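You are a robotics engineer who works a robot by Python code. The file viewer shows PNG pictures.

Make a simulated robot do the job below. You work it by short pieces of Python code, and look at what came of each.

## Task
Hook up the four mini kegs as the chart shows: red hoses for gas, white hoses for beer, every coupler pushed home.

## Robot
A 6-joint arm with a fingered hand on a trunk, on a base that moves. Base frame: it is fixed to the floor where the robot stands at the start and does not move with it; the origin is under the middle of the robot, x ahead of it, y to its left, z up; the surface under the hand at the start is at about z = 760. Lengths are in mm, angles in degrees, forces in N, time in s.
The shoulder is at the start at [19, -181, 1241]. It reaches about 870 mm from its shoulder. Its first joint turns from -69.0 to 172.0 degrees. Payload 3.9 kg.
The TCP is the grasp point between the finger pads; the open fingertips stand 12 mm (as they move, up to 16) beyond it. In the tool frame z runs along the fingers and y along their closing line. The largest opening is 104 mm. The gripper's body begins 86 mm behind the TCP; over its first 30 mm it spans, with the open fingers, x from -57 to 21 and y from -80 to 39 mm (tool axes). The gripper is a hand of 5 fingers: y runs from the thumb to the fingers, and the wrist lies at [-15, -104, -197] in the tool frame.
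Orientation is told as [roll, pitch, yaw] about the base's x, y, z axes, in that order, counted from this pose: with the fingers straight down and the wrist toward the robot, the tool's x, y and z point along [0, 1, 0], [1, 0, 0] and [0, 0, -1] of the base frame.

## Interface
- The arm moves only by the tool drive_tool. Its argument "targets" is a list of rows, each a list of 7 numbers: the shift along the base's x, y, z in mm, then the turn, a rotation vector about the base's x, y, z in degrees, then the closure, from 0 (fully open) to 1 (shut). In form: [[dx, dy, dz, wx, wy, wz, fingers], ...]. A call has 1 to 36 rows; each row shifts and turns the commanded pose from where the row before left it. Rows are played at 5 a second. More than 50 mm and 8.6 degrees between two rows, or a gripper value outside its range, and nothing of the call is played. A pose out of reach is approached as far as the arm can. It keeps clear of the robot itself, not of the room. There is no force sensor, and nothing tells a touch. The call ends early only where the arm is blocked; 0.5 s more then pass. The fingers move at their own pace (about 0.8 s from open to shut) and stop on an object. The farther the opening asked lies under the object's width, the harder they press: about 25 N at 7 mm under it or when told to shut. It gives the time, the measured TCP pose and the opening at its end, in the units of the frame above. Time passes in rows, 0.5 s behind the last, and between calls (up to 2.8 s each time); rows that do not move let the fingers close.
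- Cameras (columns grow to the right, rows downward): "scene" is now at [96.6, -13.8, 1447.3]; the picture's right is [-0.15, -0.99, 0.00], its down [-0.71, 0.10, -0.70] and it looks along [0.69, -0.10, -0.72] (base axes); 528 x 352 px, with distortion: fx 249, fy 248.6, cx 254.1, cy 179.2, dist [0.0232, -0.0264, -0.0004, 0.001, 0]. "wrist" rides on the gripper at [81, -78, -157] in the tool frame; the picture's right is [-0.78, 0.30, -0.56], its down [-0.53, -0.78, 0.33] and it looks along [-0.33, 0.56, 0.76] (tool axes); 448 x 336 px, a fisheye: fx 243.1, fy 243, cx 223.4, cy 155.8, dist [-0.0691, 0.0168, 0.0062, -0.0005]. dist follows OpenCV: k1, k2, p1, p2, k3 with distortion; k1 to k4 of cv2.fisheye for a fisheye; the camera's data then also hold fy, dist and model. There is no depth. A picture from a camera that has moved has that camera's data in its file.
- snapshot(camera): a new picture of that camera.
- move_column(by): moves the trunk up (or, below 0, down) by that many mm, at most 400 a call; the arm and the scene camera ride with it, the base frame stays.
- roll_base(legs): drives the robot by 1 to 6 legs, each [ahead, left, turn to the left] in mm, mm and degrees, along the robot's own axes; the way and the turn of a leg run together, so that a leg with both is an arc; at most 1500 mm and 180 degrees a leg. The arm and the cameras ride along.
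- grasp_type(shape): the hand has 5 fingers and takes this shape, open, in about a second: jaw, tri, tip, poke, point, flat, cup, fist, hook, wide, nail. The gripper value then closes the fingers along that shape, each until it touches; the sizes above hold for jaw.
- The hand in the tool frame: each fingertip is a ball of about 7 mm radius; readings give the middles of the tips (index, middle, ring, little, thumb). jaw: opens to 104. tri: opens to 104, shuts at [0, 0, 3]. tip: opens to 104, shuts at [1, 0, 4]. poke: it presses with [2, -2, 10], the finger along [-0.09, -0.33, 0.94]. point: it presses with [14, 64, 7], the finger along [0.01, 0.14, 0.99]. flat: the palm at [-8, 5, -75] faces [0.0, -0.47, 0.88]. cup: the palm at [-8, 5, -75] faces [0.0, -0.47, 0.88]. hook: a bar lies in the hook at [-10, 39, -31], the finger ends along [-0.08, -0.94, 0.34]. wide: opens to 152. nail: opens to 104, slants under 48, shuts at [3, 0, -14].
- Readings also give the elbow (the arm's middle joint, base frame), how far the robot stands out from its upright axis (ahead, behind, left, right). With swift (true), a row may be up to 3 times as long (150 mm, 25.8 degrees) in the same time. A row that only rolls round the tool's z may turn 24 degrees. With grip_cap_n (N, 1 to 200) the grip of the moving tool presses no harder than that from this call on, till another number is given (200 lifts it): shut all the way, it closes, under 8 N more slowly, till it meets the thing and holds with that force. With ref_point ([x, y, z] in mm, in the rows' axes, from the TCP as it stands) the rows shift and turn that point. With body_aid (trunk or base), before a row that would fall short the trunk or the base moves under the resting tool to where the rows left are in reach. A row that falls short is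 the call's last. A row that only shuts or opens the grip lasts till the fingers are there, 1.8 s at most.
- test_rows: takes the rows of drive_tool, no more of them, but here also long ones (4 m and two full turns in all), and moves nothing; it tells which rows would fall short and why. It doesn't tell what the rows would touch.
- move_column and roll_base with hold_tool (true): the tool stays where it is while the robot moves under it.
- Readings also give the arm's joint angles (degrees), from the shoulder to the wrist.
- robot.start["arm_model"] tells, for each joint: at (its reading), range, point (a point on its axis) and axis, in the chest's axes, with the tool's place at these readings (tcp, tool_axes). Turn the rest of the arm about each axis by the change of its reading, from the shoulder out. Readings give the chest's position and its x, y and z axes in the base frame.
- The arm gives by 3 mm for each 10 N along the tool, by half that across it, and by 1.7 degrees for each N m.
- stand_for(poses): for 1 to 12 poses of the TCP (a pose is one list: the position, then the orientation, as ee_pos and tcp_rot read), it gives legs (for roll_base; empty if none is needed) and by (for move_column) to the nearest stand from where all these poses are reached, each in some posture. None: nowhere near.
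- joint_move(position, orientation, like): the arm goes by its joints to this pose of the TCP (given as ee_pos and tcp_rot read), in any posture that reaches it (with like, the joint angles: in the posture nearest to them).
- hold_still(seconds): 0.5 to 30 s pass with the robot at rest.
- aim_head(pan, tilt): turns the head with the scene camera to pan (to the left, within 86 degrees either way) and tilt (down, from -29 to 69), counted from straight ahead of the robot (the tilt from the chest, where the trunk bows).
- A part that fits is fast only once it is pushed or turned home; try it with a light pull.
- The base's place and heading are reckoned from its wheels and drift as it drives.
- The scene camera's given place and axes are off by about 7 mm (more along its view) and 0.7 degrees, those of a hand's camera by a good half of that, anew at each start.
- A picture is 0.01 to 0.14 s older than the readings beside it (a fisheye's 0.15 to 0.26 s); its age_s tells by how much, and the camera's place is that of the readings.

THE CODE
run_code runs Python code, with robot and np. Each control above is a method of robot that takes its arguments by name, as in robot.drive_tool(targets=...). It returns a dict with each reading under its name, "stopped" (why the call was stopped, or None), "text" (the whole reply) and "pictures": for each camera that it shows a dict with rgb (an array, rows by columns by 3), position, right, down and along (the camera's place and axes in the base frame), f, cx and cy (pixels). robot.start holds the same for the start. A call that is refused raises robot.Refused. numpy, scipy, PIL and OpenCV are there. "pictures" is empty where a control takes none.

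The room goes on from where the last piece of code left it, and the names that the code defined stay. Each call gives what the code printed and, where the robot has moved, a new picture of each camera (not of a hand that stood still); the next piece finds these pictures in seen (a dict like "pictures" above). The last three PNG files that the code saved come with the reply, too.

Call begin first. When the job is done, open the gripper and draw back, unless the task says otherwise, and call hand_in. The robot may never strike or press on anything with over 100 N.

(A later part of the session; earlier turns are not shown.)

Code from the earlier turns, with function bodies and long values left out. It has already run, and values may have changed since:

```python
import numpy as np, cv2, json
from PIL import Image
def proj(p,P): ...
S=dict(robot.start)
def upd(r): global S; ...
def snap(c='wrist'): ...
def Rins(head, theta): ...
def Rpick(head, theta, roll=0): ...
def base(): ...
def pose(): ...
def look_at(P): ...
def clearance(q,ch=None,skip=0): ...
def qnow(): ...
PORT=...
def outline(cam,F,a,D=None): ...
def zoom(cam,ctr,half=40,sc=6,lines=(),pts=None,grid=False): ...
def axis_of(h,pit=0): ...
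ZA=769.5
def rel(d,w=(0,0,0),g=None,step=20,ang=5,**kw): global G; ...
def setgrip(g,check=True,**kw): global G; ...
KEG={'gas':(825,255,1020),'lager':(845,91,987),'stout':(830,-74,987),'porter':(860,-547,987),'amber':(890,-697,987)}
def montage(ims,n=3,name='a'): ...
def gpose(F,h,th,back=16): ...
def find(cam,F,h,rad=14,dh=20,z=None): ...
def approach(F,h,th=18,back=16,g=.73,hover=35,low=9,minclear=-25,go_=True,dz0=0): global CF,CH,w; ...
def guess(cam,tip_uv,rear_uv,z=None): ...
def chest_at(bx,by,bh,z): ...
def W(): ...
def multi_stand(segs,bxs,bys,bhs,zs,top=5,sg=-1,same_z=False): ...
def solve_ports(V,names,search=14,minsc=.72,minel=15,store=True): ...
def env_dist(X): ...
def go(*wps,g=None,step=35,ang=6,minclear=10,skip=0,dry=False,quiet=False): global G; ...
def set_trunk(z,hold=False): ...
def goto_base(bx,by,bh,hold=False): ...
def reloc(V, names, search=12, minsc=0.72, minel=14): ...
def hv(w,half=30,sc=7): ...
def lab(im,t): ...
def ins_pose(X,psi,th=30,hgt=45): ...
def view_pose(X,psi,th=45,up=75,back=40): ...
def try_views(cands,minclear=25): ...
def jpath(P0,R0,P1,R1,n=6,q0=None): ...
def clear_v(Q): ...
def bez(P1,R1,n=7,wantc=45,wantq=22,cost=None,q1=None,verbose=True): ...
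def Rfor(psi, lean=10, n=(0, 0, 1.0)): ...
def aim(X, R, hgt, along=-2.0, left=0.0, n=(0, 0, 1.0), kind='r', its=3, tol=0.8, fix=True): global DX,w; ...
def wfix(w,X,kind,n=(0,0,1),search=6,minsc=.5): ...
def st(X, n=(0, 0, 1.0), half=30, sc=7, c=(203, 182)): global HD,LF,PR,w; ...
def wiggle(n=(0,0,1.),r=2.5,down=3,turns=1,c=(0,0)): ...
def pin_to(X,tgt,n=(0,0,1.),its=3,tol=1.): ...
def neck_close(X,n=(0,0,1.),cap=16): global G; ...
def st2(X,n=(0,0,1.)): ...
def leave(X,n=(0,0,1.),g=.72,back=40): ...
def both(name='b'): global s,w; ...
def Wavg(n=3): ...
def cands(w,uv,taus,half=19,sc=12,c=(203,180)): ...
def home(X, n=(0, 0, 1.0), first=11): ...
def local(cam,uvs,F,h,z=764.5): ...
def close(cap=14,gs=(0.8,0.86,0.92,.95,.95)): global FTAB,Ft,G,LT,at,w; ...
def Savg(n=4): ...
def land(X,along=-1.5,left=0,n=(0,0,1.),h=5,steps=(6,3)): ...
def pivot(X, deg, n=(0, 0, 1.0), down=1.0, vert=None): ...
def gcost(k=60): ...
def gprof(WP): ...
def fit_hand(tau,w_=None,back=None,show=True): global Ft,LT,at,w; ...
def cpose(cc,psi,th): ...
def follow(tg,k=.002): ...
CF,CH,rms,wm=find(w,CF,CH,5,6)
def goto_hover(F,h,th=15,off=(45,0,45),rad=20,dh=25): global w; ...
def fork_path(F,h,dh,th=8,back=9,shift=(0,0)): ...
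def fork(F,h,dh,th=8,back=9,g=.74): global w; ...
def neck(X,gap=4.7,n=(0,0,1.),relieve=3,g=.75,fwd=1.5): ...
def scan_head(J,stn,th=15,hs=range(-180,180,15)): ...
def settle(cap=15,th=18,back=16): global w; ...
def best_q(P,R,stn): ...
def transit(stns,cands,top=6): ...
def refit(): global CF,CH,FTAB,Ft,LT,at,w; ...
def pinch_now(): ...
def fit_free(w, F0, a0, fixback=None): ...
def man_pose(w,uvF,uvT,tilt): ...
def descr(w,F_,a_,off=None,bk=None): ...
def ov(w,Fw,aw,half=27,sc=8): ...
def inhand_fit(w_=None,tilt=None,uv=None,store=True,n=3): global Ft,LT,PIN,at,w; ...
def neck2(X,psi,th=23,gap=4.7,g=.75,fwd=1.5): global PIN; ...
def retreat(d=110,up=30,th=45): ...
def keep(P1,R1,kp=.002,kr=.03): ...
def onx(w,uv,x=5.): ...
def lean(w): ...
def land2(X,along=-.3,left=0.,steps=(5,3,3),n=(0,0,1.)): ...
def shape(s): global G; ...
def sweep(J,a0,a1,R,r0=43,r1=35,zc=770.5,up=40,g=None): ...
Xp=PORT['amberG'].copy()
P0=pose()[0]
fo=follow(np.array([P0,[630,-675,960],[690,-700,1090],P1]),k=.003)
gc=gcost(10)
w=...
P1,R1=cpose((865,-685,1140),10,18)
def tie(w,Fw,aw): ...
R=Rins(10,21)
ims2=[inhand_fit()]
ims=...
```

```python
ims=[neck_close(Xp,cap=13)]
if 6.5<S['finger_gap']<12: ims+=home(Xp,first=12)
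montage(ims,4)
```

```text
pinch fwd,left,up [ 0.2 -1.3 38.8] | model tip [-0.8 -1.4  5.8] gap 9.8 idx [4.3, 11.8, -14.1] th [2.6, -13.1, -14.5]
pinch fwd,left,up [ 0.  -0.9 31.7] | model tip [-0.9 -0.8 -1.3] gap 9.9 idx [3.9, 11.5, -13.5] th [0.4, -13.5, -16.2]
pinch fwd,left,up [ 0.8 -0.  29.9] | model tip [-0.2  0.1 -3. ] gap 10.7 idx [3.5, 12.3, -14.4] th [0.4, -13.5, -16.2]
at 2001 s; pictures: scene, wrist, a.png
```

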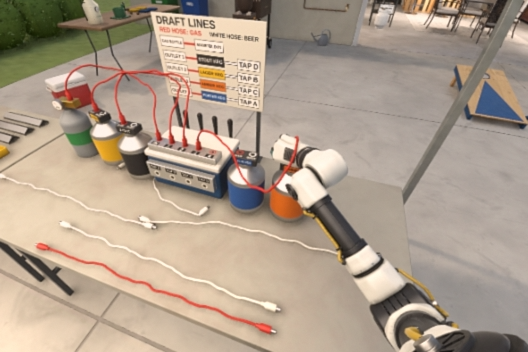

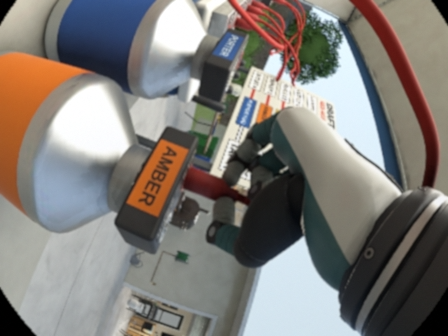

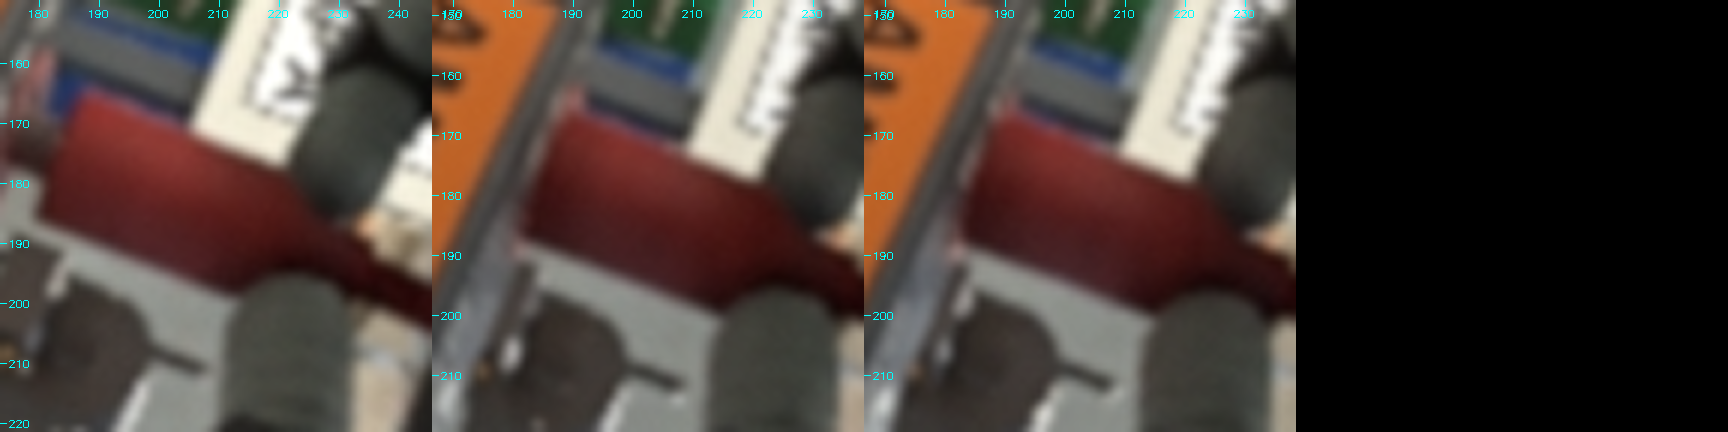

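```python
ims=[leave(Xp)];montage(ims,1)
b=tuple(base())+(S['chest position'][2],);sc=[];wi=[]
path=[((850,-660,1060),14,15),((830,-600,1120),20,10),((840,-545,1180),24,5)]
print([round(best_q(*cpose(*cd),b)[0]) for cd in path+[((920,-520,1200),24,5),((960,-520,1180),24,25)]])
for cd in path:
    go(cpose(*cd),step=16,ang=4,quiet=True);w=W();wi.append(w['rgb']);sc.append(zoom(snap('scene'),(250,150),75,4))
montage(sc,3,'b');montage(wi,3,'c')
```

```text
[32, 32, 39, 46, 49]
at 2012 s; pictures: scene, wrist, a.png, b.png, c.png
```

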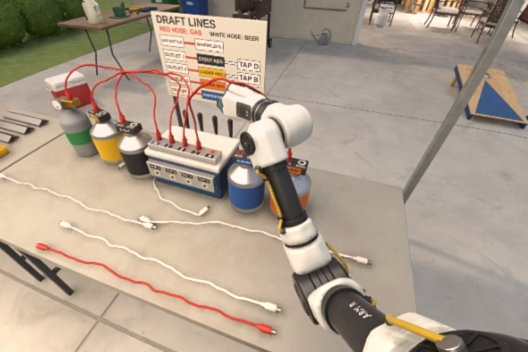

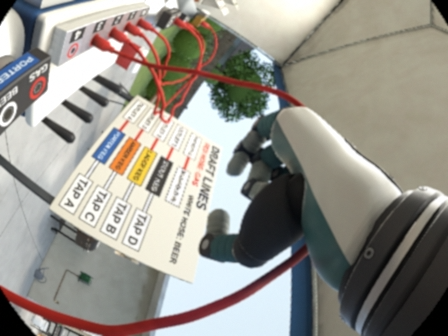

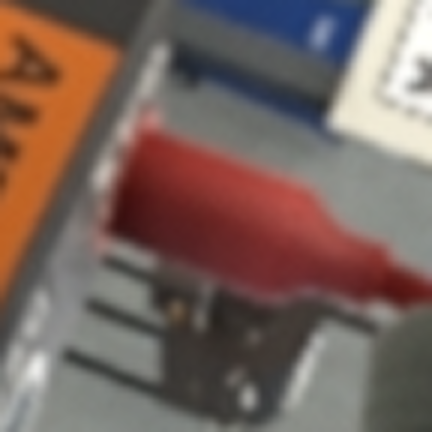

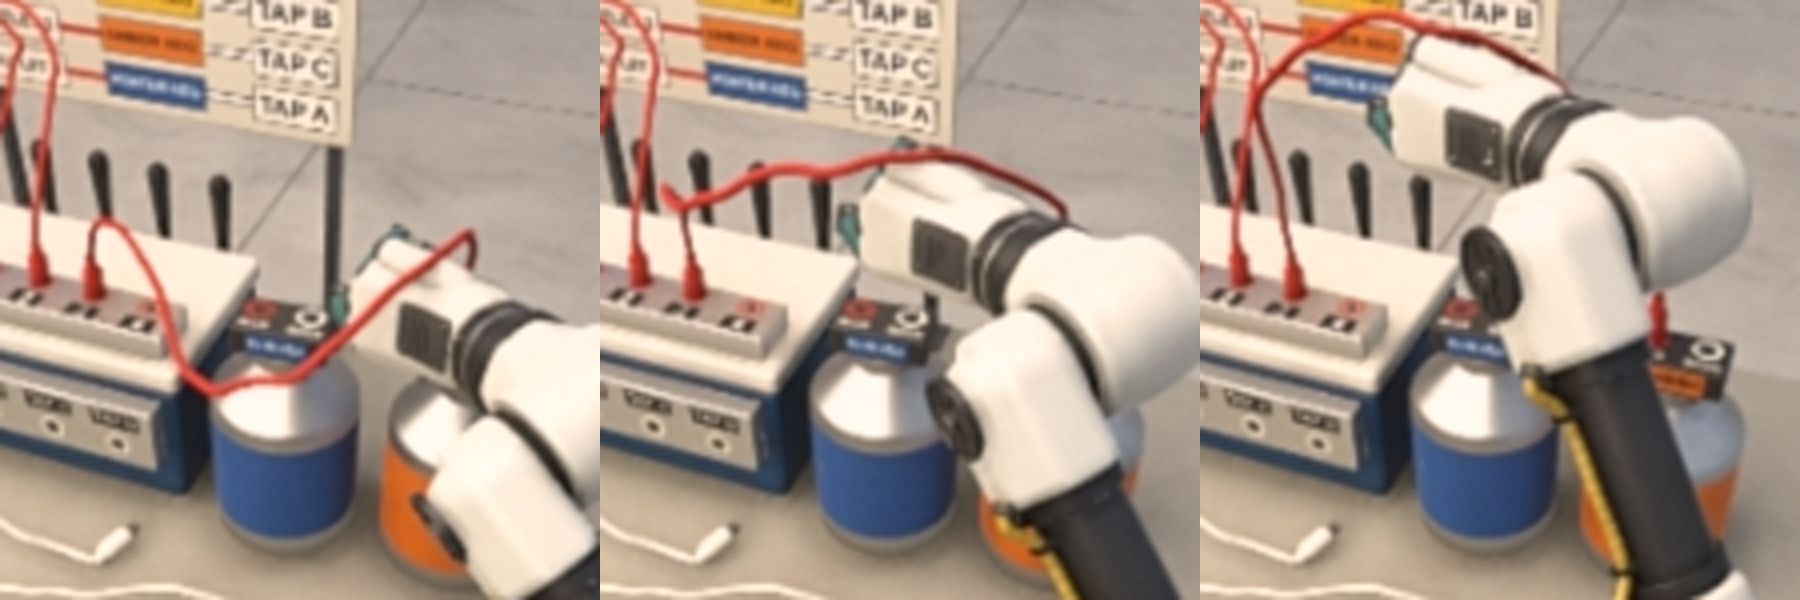

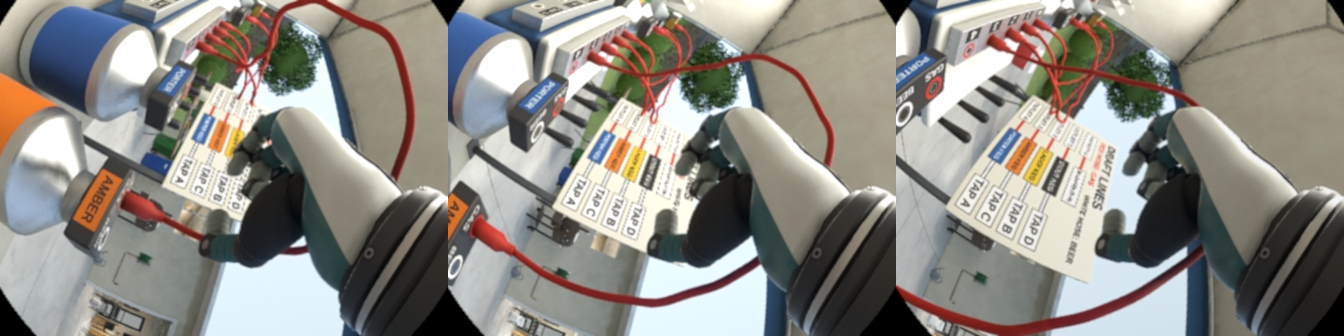

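```python
sc=[];wi=[]
path=[((920,-515,1190),18,8),((985,-505,1165),14,25),((990,-505,1110),14,35)]
for cd in path:
    go(cpose(*cd),step=16,ang=4,quiet=True);w=W();wi.append(w['rgb']);sc.append(zoom(snap('scene'),(250,140),75,4))
montage(sc,3,'b');montage(wi,3,'c')
```

```text
at 2020 s; pictures: scene, wrist, b.png, c.png
```

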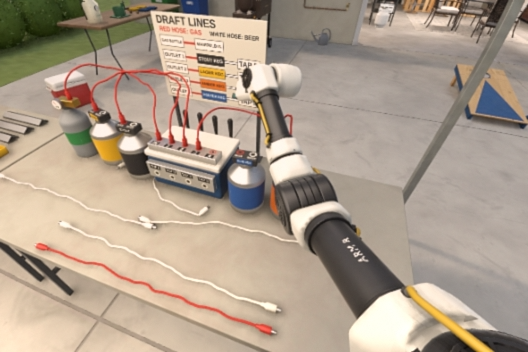

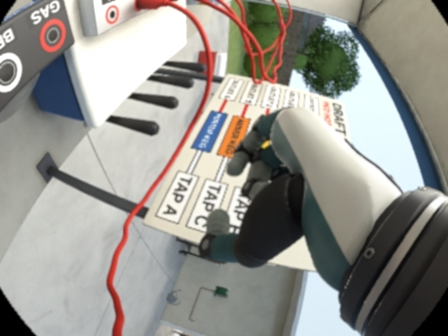

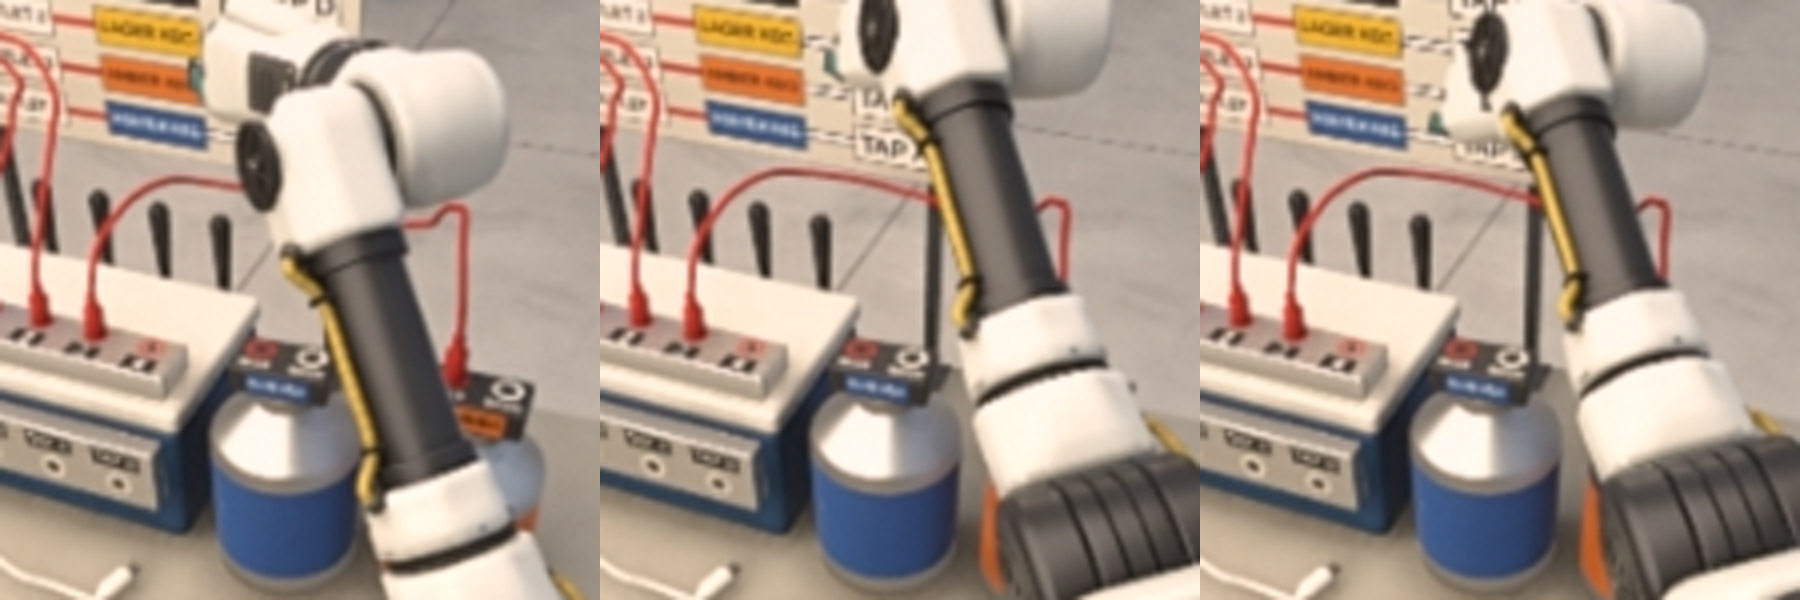

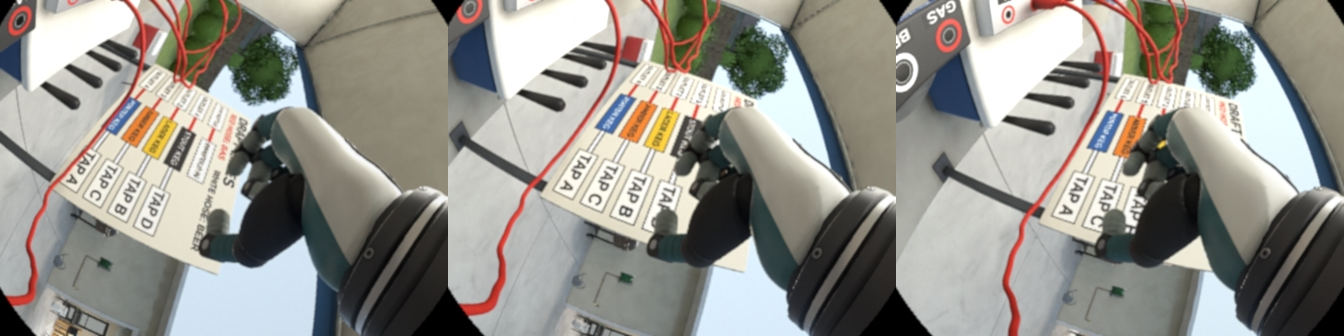

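```python
go(cpose((900,-510,1130),14,35),cpose((760,-540,1100),14,45),step=25,quiet=True)
look_at((650,-600,850));s=Savg(3);SS=s
Image.fromarray(cv2.resize(s['rgb'],None,fx=3,fy=3,interpolation=cv2.INTER_CUBIC)).save('a.png')
F5=np.array([503,-793,ZA]);Pg,Rg=gpose(F5,-84,17,16);X4=PORT['o4'];print(X4)
segs5=[[(F5-Rg@np.array([45,0,45.]),Rg),(Pg+[0,0,50],Rg),(Pg,Rg)],[cpose(X4+[-20,0,100],20,20),cpose(X4+[0,0,25],20,18),cpose(X4+[0,0,25],20,26)]]
r=multi_stand(segs5,range(80,261,30),range(-950,-599,35),range(60,101,5),(1160,1220,1280,1340),top=10)
```

```text
[ 878.97194806 -408.57020331  947.24965559]
23 (140, -950, 90) [(23, 1280, [-13, 50, 0, 104, 87, -97, -79]), (24, 1160, [27, 62, 0, 80, 24, -39, -43])]
22 (170, -880, 85) [(24, 1280, [-21, 49, 0, 116, 83, -95, -76]), (22, 1220, [8, 61, 0, 91, 11, -34, -25])]
22 (170, -950, 90) [(22, 1280, [-13, 46, 0, 108, 84, -98, -75]), (23, 1160, [23, 62, 0, 86, 19, -42, -35])]
22 (140, -845, 80) [(22, 1280, [-20, 50, 0, 114, 83, -98, -81]), (22, 1220, [15, 56, 0, 89, 20, -34, -41])]
21 (200, -880, 85) [(21, 1280, [-21, 43, 0, 119, 78, -99, -73]), (25, 1220, [6, 60, 0, 96, 7, -38, -21])]
21 (110, -950, 90) [(21, 1280, [-12, 53, 0, 100, 89, -96, -83]), (24, 1160, [33, 61, 0, 73, 29, -37, -52])]
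20 (170, -775, 75) [(20, 1280, [-29, 49, 0, 123, 80, -96, -81]), (20, 1220, [0, 65, 0, 101, 10, -32, -19])]
20 (80, -880, 85) [(20, 1340, [-12, 44, 0, 90, 78, -100, -96]), (20, 1160, [25, 66, 0, 77, 37, -33, -51])]
19 (200, -915, 90) [(26, 1280, [-21, 47, 0, 117, 83, -93, -71]), (19, 1220, [1, 67, 0, 91, 3, -35, -8])]
19 (230, -880, 90) [(23, 1340, [-24, 32, 0, 112, 68, -97, -78]), (19, 1280, [-14, 67, 0, 94, -15, -34, 13])]
at 2024 s; pictures: scene, wrist, a.png
```

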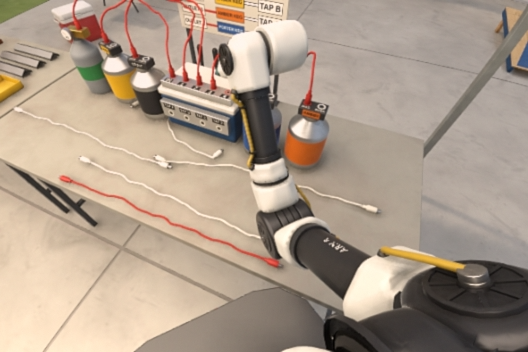

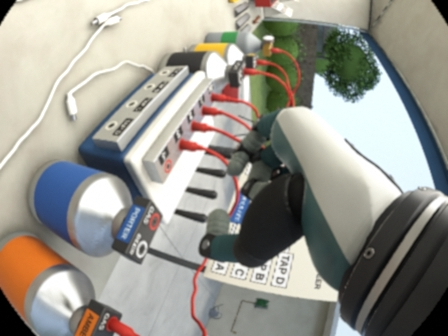

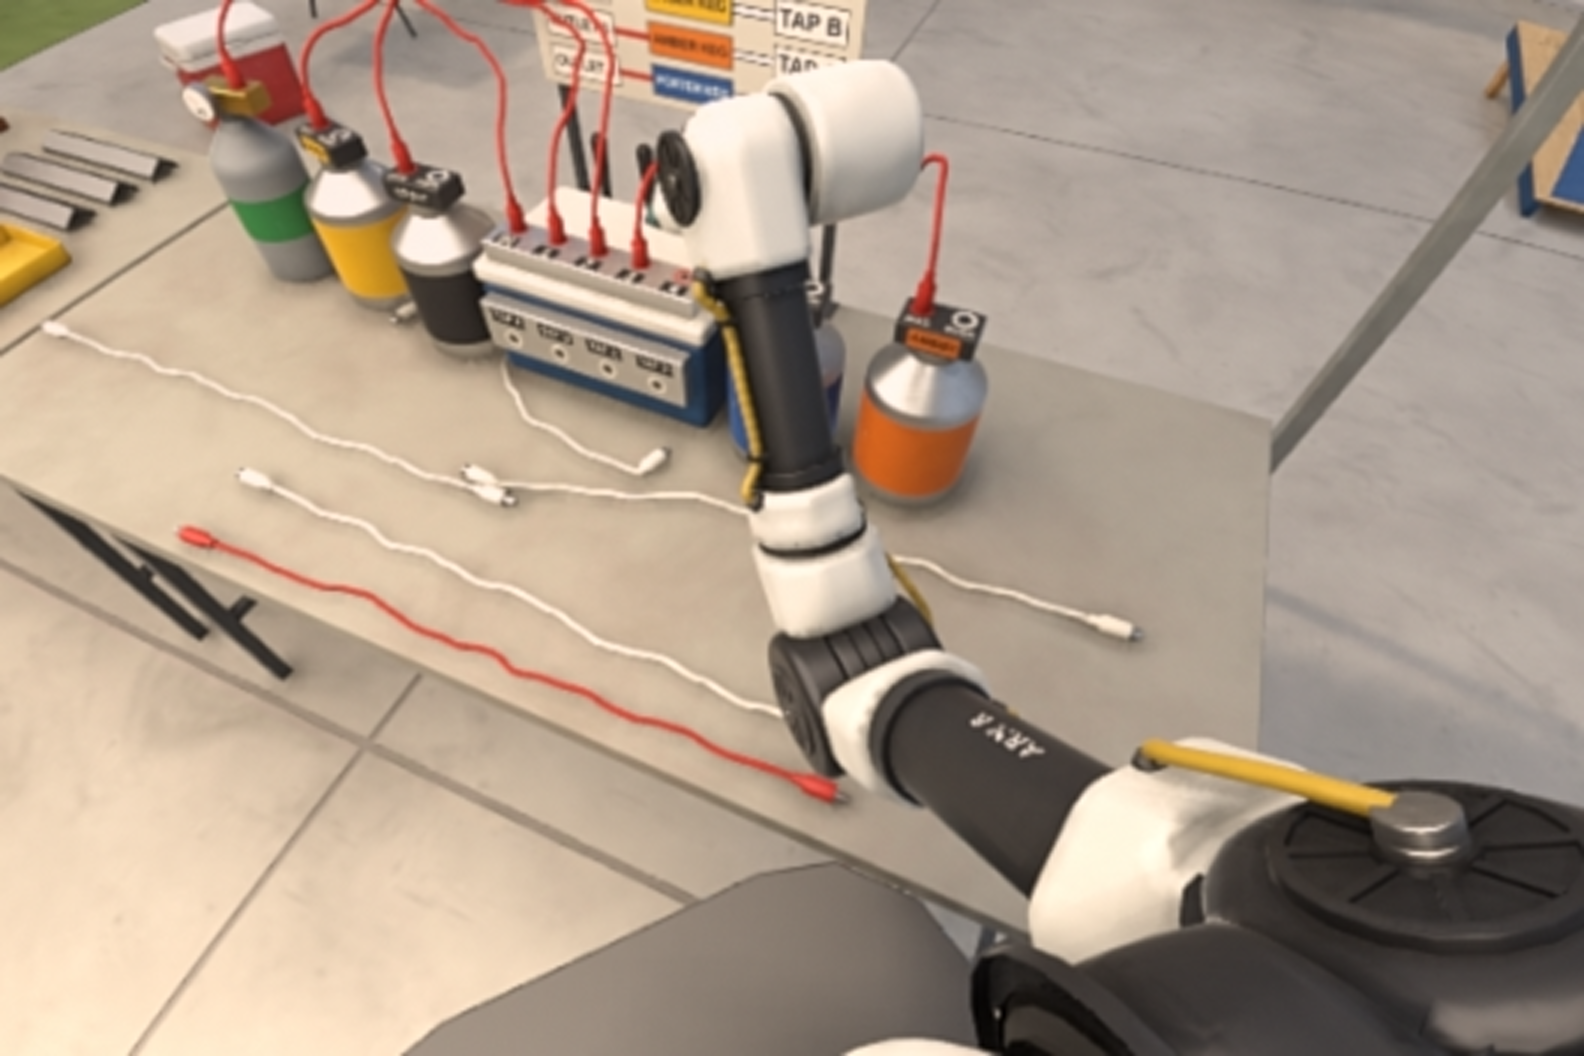

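```python
F5,h5=guess(SS,(846/3,800/3),(795/3,779/3));print(F5,h5)
goto_base(165,-865,83);print(pose()[0])
b=tuple(base())+(S['chest position'][2],)
p0=view_pose(PORT['o4'],25,45,90,50);r=best_q(*p0,b);print(r)
WP=bez(*p0,n=5,wantc=60,q1=r[1]);go(*WP,quiet=True);V=[W()]
V+=try_views([view_pose(PORT['o4'],10,45,80,40),view_pose(PORT['o4'],38,45,80,40),view_pose(PORT['porterG'],20,45,80,40),view_pose(PORT['porterG'],5,42,70,40)])
kr=['o4','porterG','porterB']
p0=PORT['o4'].copy();x=reloc(V,kr,search=18);x=reloc(V,kr,search=5);pts=solve_ports(V,kr,search=4,store=False);print(PORT['o4']-p0)
montage([v['rgb'] for v in V],4)
```

```text
[ 507.21184025 -786.61339386  769.5       ] -82.35210981019667
base [167.7, -867.9, 83.7] None []
[ 480.3 -293.5 1092.5]
(np.float64(16.115104389563513), array([  5.87228358,  70.09432846,   0.        ,  93.17289424,
        51.94155272, -42.03384355, -36.51865545]))
bez clear 63.0 qual 16.0
   [ 557. -303. 1070.] x [-0.53 -0.44 -0.73] z [ 0.56  0.46 -0.69] [34, 14, 0, 109, 14, -84, -57] 177.0 [36.]
   [ 624. -315. 1052.] x [-0.55 -0.39 -0.74] z [ 0.59  0.44 -0.68] [29, 26, 0, 106, 22, -75, -52] 183.0 [43.]
   [ 691. -335. 1034.] x [-0.58 -0.35 -0.74] z [ 0.61  0.41 -0.68] [24, 39, 0, 102, 30, -65, -47] 149.0 [44.]
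   [ 764. -370. 1021.] x [-0.61 -0.32 -0.72] z [ 0.62  0.37 -0.69] [16, 53, 0, 98, 39, -54, -42] 100.0 [32.]
   [ 839. -417. 1029.] x [-0.64 -0.3  -0.71] z [ 0.64  0.3  -0.71] [6, 70, 0, 93, 52, -42, -37] 63.0 [16.]
skip view {'ok': False, 'at': array([ 856., -450., 1028.]), 'q': array([-11.,  91.,   0.,  95.,  81., -22., -49.]), 'e': np.float64(49.82988499403393)}
skip view {'ok': False, 'at': array([ 856., -440., 1024.]), 'q': array([ -9.,  85.,   0.,  92.,  75., -25., -48.]), 'e': np.float64(20.108289700650825)}
reloc [-3.03  4.45  0.47 -0.05] n 7 rms 0.42 ['o4', 'porterB', 'porterG']
reloc [-0.01 -0.01  0.02 -0.  ] n 7 rms 0.42 ['o4', 'porterB', 'porterG']
o4 [ 877.8 -401.9  946. ] moved [ 1.8  2.2 -1.7] n 3 rms 0.18
porterG [ 870.9 -514.8  986.7] moved [-0.2 -0.3  0.3] n 3 rms 0.33
porterB seen 1
[-2.97699127  4.44304592  0.48733588]
at 2035 s; pictures: scene, wrist, a.png
```

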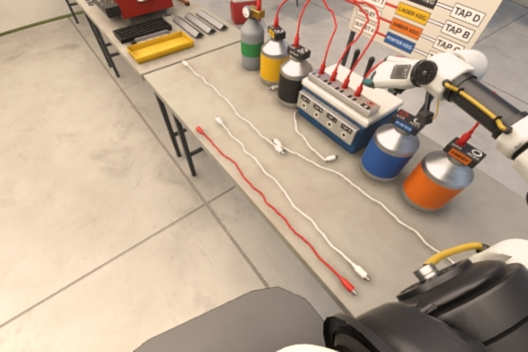

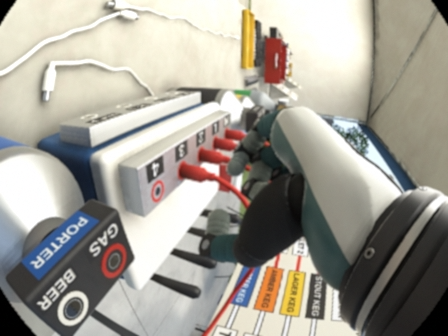

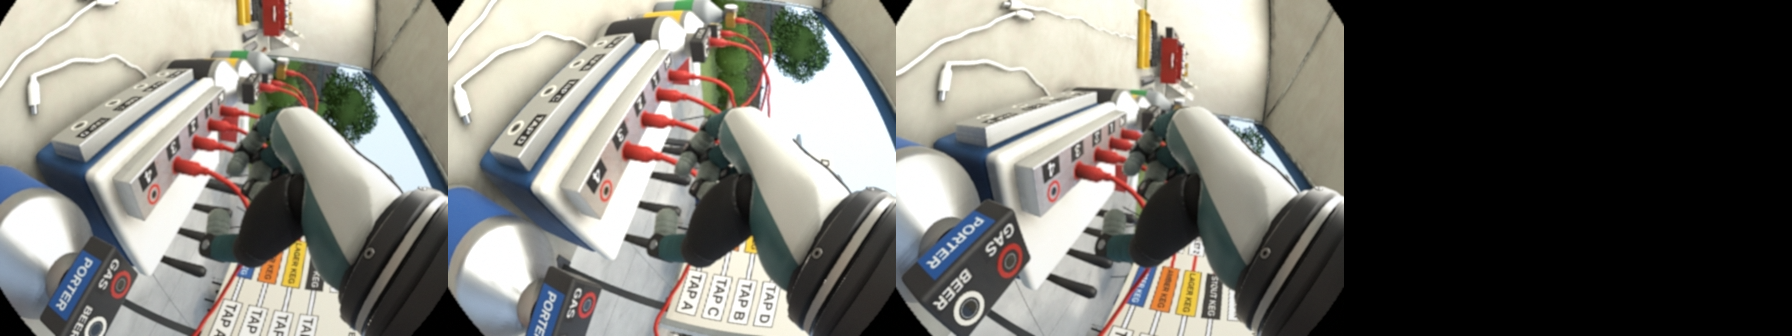

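```python
PORT['o4']=(PORT['o4']+pts['o4'])/2
F,h=F5+[-3,4,0],h5
go((pose()[0]+[-70,-20,10],Rins(30,50)),quiet=True)
set_trunk(1290);b=tuple(base())+(S['chest position'][2],)
R=Rpick(h,17);P1=F-R@np.array([45,0,45.]);r=best_q(P1,R,b);print(r)
WP=bez(P1,R,n=9,wantc=60,q1=r[1])
```

```text
go 3 {'ok': False, 'at': array([ 835., -431., 1022.]), 'q': array([ -6.,  85.,   0.,  93.,  79., -28., -51.]), 'e': np.float64(3.958215075988289)}
Traceback (most recent call last):
  File "code350", line 3, in <module>
    go((pose()[0]+[-70,-20,10],Rins(30,50)),quiet=True)
    ~~^^^^^^^^^^^^^^^^^^^^^^^^^^^^^^^^^^^^^^^^^^^^^^^^^
  File "code103", line 20, in go
    assert pc['ok'] and pc['clear'][0]>=minclear,pc
           ^^^^^^^^^^^^^^^^^^^^^^^^^^^^^^^^^^^^^
AssertionError: {'ok': False, 'at': array([ 835., -431., 1022.]), 'q': array([ -6.,  85.,   0.,  93.,  79., -28., -51.]), 'e': np.float64(3.958215075988289)}
at 2035 s; pictures: none, as the robot has not moved
```

```python
b=tuple(base())+(S['chest position'][2],)
p0=cpose((740,-420,1020),30,55);r=best_q(*p0,b);WP=bez(*p0,n=3,wantc=60,q1=r[1]);go(*WP,quiet=True)
set_trunk(1290);b=tuple(base())+(S['chest position'][2],)
R=Rpick(h,17);P1=F-R@np.array([45,0,45.]);r=best_q(P1,R,b);print(r)
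WP=bez(P1,R,n=9,wantc=60,q1=r[1])
```

```text
bez clear 60.0 qual 9.0
   [ 772. -324. 1012.] x [-0.63 -0.27 -0.73] z [ 0.5   0.58 -0.64] [22, 50, 0, 87, 58, -41, -61] 75.0 [34.]
   [ 770. -370. 1000.] x [-0.66 -0.35 -0.66] z [ 0.51  0.43 -0.74] [15, 56, 0, 94, 54, -48, -48] 76.0 [29.]
   [ 746. -410. 1009.] x [-0.71 -0.41 -0.57] z [ 0.49  0.29 -0.82] [9, 65, 0, 103, 55, -55, -34] 95.0 [21.]
trunk 1292.8 None []
(np.float64(18.09335951260566), array([ -17.57308596,   42.1401174 ,    0.        ,  112.7190763 ,
         77.85973799, -101.90664049,  -79.46498749]))
bez clear 44.0 qual 18.0
   [ 715. -435. 1008.] x [-0.68 -0.53 -0.5 ] z [ 0.46  0.23 -0.86] [4, 63, 0, 105, 57, -59, -37] 110.0 [23.]
   [ 682. -457.  973.] x [-0.63 -0.65 -0.42] z [ 0.41  0.17 -0.89] [2, 60, 0, 108, 60, -65, -42] 125.0 [25.]
   [ 651. -483.  942.] x [-0.56 -0.76 -0.33] z [ 0.37  0.12 -0.92] [0, 59, 0, 110, 64, -69, -47] 137.0 [26.]
   [ 622. -513.  915.] x [-0.47 -0.85 -0.23] z [ 0.32  0.07 -0.94] [-3, 57, 0, 111, 67, -74, -52] 148.0 [28.]
   [ 595. -547.  890.] x [-0.37 -0.92 -0.12] z [ 0.28  0.02 -0.96] [-6, 56, 0, 113, 71, -78, -57] 130.0 [29.]
   [ 569. -585.  866.] x [-0.25 -0.97 -0.01] z [ 0.23 -0.04 -0.97] [-9, 54, 0, 114, 74, -83, -63] 108.0 [31.]
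   [ 544. -627.  843.] x [-0.13 -0.99  0.09] z [ 0.17 -0.12 -0.98] [-12, 51, 0, 114, 76, -89, -68] 86.0 [31.]
   [ 519. -672.  821.] x [-0.   -0.98  0.2 ] z [ 0.11 -0.19 -0.97] [-15, 48, 0, 114, 78, -95, -74] 65.0 [25.]
   [ 492. -720.  799.] x [ 0.13 -0.95  0.29] z [ 0.04 -0.28 -0.96] [-18, 42, 0, 113, 78, -102, -79] 44.0 [18.]
at 2039 s; pictures: scene, wrist
```

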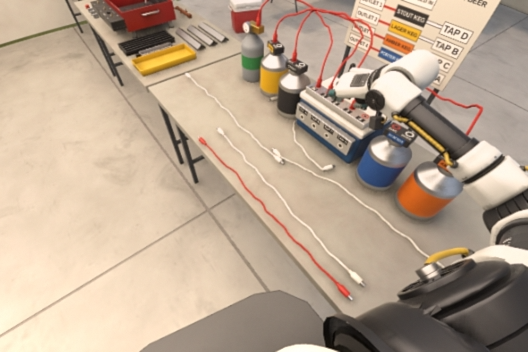

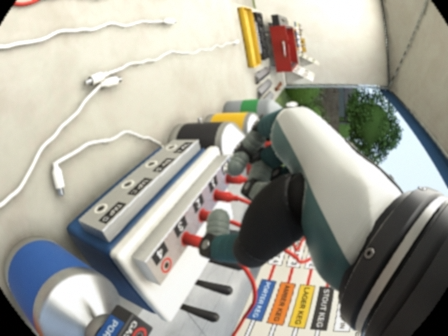

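```python
_env=env_dist;SEATED=['amberG','lagerG','stoutG','gas']
def env_dist(X):
    X=np.atleast_2d(X);D=_env(X)
    for k in SEATED:
        p=PORT[k];D['c_'+k]=np.hypot(np.hypot(X[:,0]-p[0],X[:,1]-p[1]),np.maximum(X[:,2]-p[2]-75,0)+np.maximum(p[2]-X[:,2],0))-9
    return D
KEG['porter']=(876,-536,987);KEG['amber']=(906,-688,987)
print(clearance(qnow()));print(go(*WP,dry=True))
print('at o4',clearance(best_q(*cpose(PORT['o4']+[0,0,25],20,20),tuple(base())+(1220,))[1],chest_at(*base(),1220),skip=9))
go(*WP,step=35,ang=7,quiet=True)
w=W();F,h,rms,wm=find(w,F,h,20,15);print(F,h,rms,wm)
im=zoom(w,proj(w,F)[0],45,5,outline(w,F,axis_of(h)))
ims,ok=approach(F,h,18,16,g=.74,hover=30);print(ok)
if ok: close(17);ims.append(refit())
montage([im]+ims,3)
```

```text
(121, 'porter', 5)
go 18 {'ok': True, 'margin': 15, 'clear': (45, 'table', 2), 'dq': 3, 'q': [-19, 44, 0, 113, 79, -100, -79]}
    every row is in reach
{'ok': True, 'margin': 15, 'clear': (45, 'table', 2), 'dq': 3, 'q': [-19, 44, 0, 113, 79, -100, -79]}
at o4 (19, 'porter', 10)
[ 514.80025384 -791.18155343  769.5       ] -82.49201766534858 0.2699253227349746 0.9987158848689153
go 3 {'ok': True, 'margin': 17, 'clear': (29, 'table', 2), 'dq': 4, 'q': [-29, 51, 0, 113, 83, -90, -84]}
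  fit [ 514.2 -790.8  769.5] -82.3 0.3 0.75 [ 510.7 -777.6  782.6]
  fit [ 513.9 -791.5  769.5] -82.5 0.16 0.67 [ 511.5 -777.8  764.6]
  down [ 513.6 -791.8  769.5] -84.7 0.3 rest [ 0.2 -1.  -0.1] [ 0.  -0.3 -2.3]
True
  closed [ 20.1  -3.  -10.6] [ 0.929 -0.212  0.303] 0.27 L 32.2 [[7.5, 11.7, -13.0], [1.3, -12.7, -16.2]] 10.9
  refit [ 20.3  -3.1 -10.5] [ 0.925 -0.23   0.302] 0.15 L 32.4 10.9
at 2053 s; pictures: scene, wrist, a.png
```

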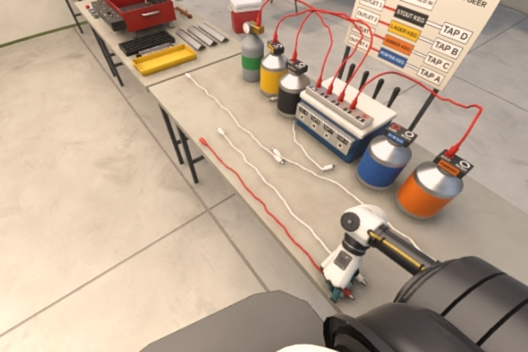

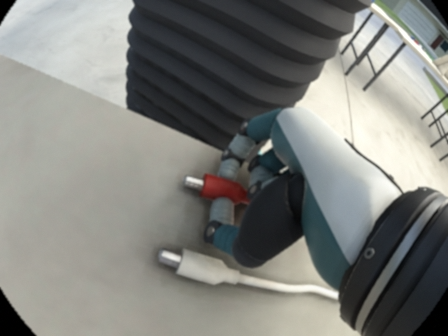

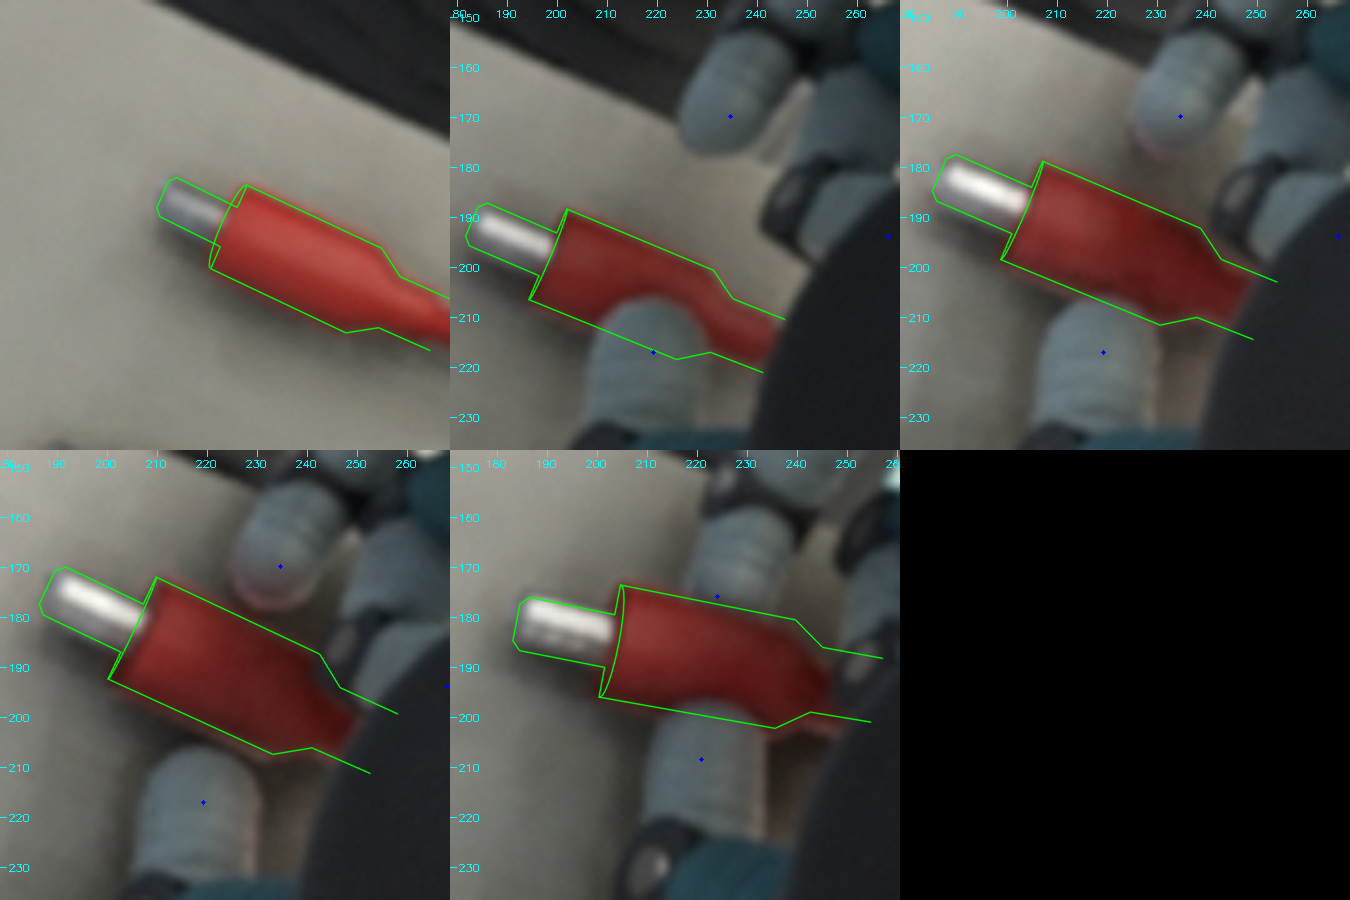

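```python
setgrip(.74);rel([0,0,25]-axis_of(h)*15,step=10);w=W();F,h,rms,wm=find(w,CF,CH,10,18);print(F,h,rms,wm)
montage([zoom(w,proj(w,F)[0]+[20,5],50,7,outline(w,F,axis_of(h)))],1)
```

```text
[ 512.40267897 -796.09567406  769.5       ] -80.34358212599922 0.23975076136025 0.9732874321681246
at 2056 s; pictures: scene, wrist, a.png
```

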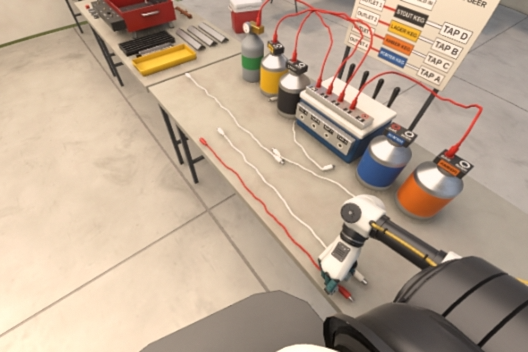

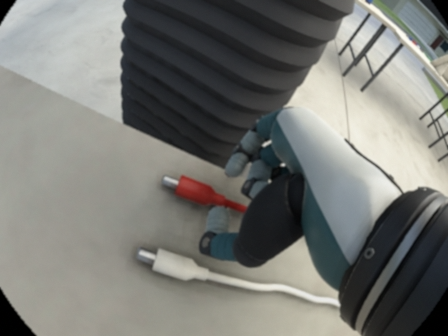

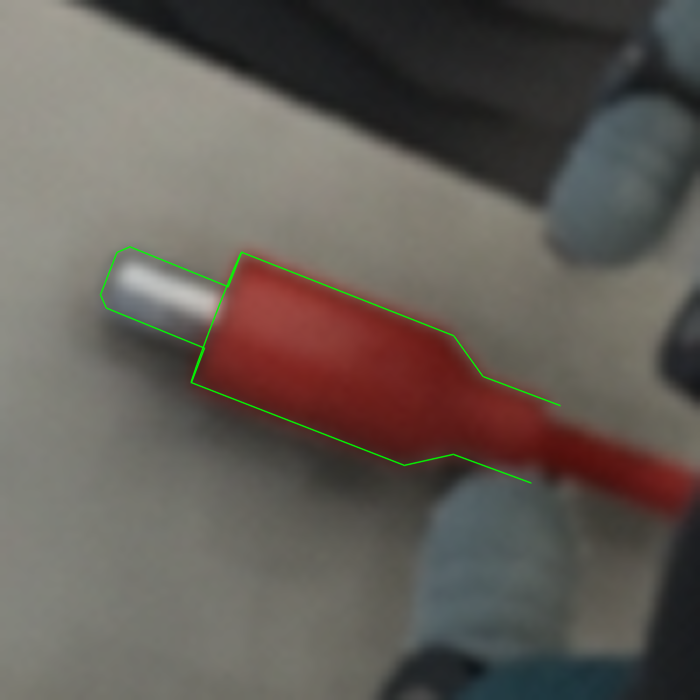

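```python
ims,ok=approach(F,h,18,16,g=.74,hover=22,dz0=1.0);print(ok)
if ok: close(17);ims.append(refit())
montage(ims,4)
```

```text
go 1 {'ok': True, 'margin': 22, 'clear': (21, 'table', 2), 'dq': 3, 'q': [-28, 48, 0, 113, 79, -93, -86]}
  fit [ 514.2 -796.1  769.5] -79.9 0.11 0.69 [ 510.3 -782.4  774.6]
  fit [ 512.8 -796.2  769.5] -79.5 0.16 0.67 [ 510.8 -782.4  764.7]
  down [ 513.5 -795.1  769.5] -80.2 0.18 rest [ 0.3  0.1 -1.2] [ 0.3  0.  -0.8]
True
  closed [17.5  2.  -7.1] [0.946 0.079 0.313] 0.22 L 30.9 [[3.0, 14.4, -14.5], [3.3, -12.8, -16.0]] 14.6
  refit [17.6  2.  -7.1] [0.946 0.082 0.313] 0.35 L 30.9 14.6
at 2064 s; pictures: scene, wrist, a.png
```

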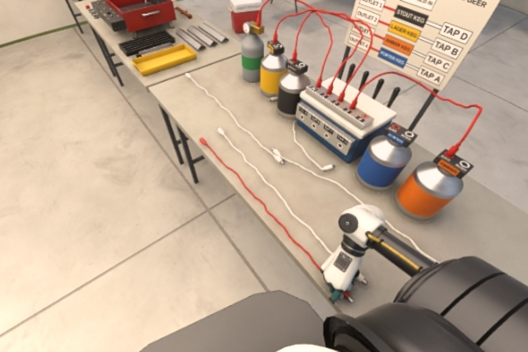

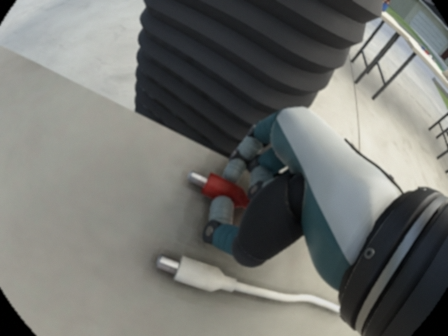

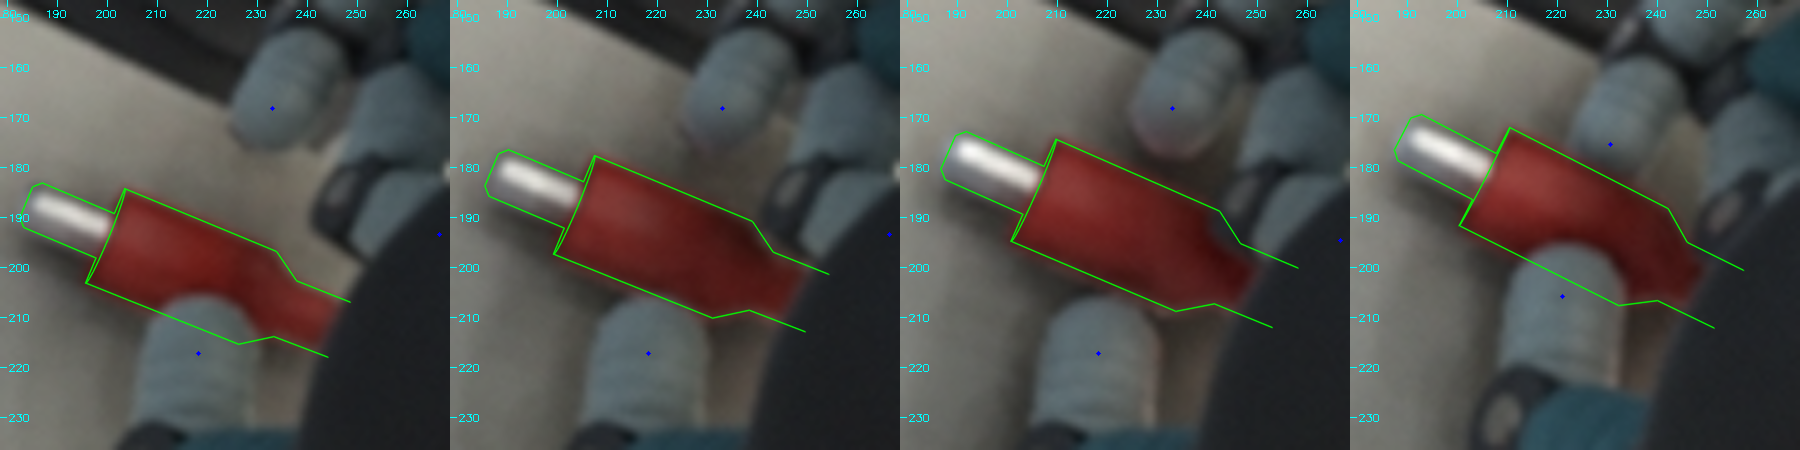

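```python
P,R=pose();rel([0,0,20],step=8)
go((P+[0,0,70],Rpick(h,8)),step=14,ang=4,quiet=True,minclear=-20);w=W();print(S['finger_gap'],qnow().round())
Xp=PORT['o4'].copy();look_at((680,-420,900));b=tuple(base())+(S['chest position'][2],)
P0=pose()[0];P1,R1=cpose((790,-440,1075),22,15);r=best_q(P1,R1,b);print(r)
fo=follow(np.array([P0,[550,-730,920],[640,-640,1030],[720,-540,1075],P1]),k=.002);gc=gcost(10)
WP=bez(P1,R1,n=8,cost=lambda p,r:fo(p,r)+gc(p,r),q1=r[1],wantq=18)
```

```text
go 4 {'ok': False, 'at': array([ 511., -782.,  828.]), 'q': array([-55.,  94.,   0., 124., 109., -42., -94.]), 'e': np.float64(5.04805622558419)}
Traceback (most recent call last):
  File "code355", line 2, in <module>
    go((P+[0,0,70],Rpick(h,8)),step=14,ang=4,quiet=True,minclear=-20);w=W();print(S['finger_gap'],qnow().round())
    ~~^^^^^^^^^^^^^^^^^^^^^^^^^^^^^^^^^^^^^^^^^^^^^^^^^^^^^^^^^^^^^^^
  File "code103", line 20, in go
    assert pc['ok'] and pc['clear'][0]>=minclear,pc
           ^^^^^^^^^^^^^^^^^^^^^^^^^^^^^^^^^^^^^
AssertionError: {'ok': False, 'at': array([ 511., -782.,  828.]), 'q': array([-55.,  94.,   0., 124., 109., -42., -94.]), 'e': np.float64(5.04805622558419)}
at 2065 s; pictures: scene, wrist
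```

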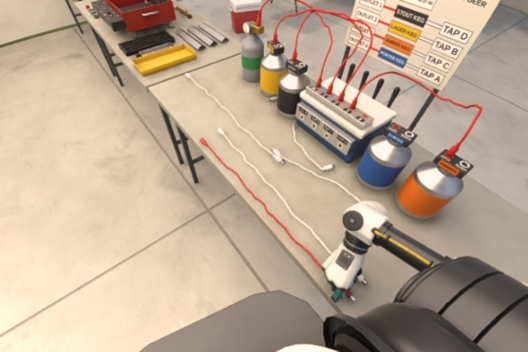

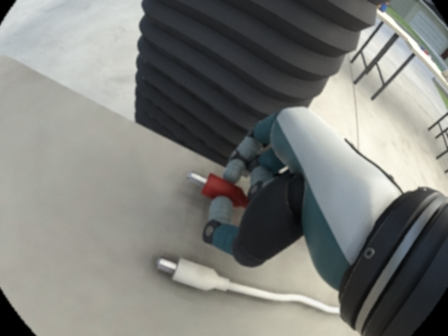

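```python
set_trunk(1338);print(pose()[0],qnow().round(),S['finger_gap'])
Xp=PORT['o4'].copy();look_at((680,-420,900));b=tuple(base())+(S['chest position'][2],)
for cd in [((790,-440,1075),22,15),((760,-400,1080),22,15),((740,-420,1090),15,15),((740,-420,1090),22,25),((700,-420,1100),22,15)]:
    print(cd,[ (z,round(best_q(*cpose(*cd),tuple(base())+(z,))[0])) for z in (1220,1280,1338)])
P0=pose()[0];P1,R1=cpose((700,-420,1100),22,15);r=best_q(P1,R1,b);print(r)
fo=follow(np.array([P0,[550,-700,930],[620,-580,1040],P1]),k=.001);gc=gcost(10)
WP=bez(P1,R1,n=8,cost=lambda p,r:fo(p,r)+gc(p,r),q1=r[1],wantq=18)
```

```text
trunk 1336.5 None []
[ 510.6 -781.9  819.9] [-28.  47.   0. 112.  79. -95. -86.] 13.8
((790, -440, 1075), 22, 15) [(1220, -99), (1280, 22), (1338, 27)]
((760, -400, 1080), 22, 15) [(1220, 31), (1280, 39), (1338, 32)]
((740, -420, 1090), 15, 15) [(1220, 35), (1280, 42), (1338, 43)]
((740, -420, 1090), 22, 25) [(1220, 16), (1280, 31), (1338, 40)]
((700, -420, 1100), 22, 15) [(1220, 28), (1280, 34), (1338, 42)]
(np.float64(41.780130567318864), array([  0.25633078,  34.60521682,   0.        , 107.21986943,
       -17.59691811, -42.51644577, -28.06080447]))
bez clear 47.0 qual 17.0
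   [ 507. -785.  806.] x [ 0.04 -0.96  0.29] z [ 0.32 -0.26 -0.91] [-31, 35, 0, 120, 51, -98, -78] 47.0 [22.]
   [ 526. -754.  827.] x [-0.15 -0.98  0.12] z [ 0.54 -0.18 -0.82] [-31, 27, 0, 126, 28, -98, -71] 57.0 [22.]
   [ 557. -709.  872.] x [-0.29 -0.94 -0.14] z [ 0.71 -0.12 -0.7 ] [-29, 23, 0, 130, 9, -95, -65] 93.0 [19.]
   [ 591. -657.  928.] x [-0.35 -0.83 -0.44] z [ 0.82 -0.05 -0.57] [-25, 21, 0, 132, -6, -90, -59] 144.0 [17.]
   [ 622. -600.  987.] x [-0.32 -0.65 -0.69] z [ 0.9   0.03 -0.44] [-19, 22, 0, 131, -16, -82, -52] 203.0 [18.]
   [ 648. -538. 1042.] x [-0.24 -0.44 -0.86] z [ 0.94  0.13 -0.33] [-13, 25, 0, 127, -21, -71, -45] 215.0 [22.]
   [ 673. -471. 1082.] x [-0.19 -0.25 -0.95] z [ 0.94  0.24 -0.26] [-6, 29, 0, 119, -22, -58, -37] 201.0 [30.]
   [ 708. -409. 1098.] x [-0.24 -0.1  -0.97] z [ 0.89  0.37 -0.26] [0, 35, 0, 107, -18, -43, -28] 181.0 [42.]
at 2067 s; pictures: scene, wrist
```

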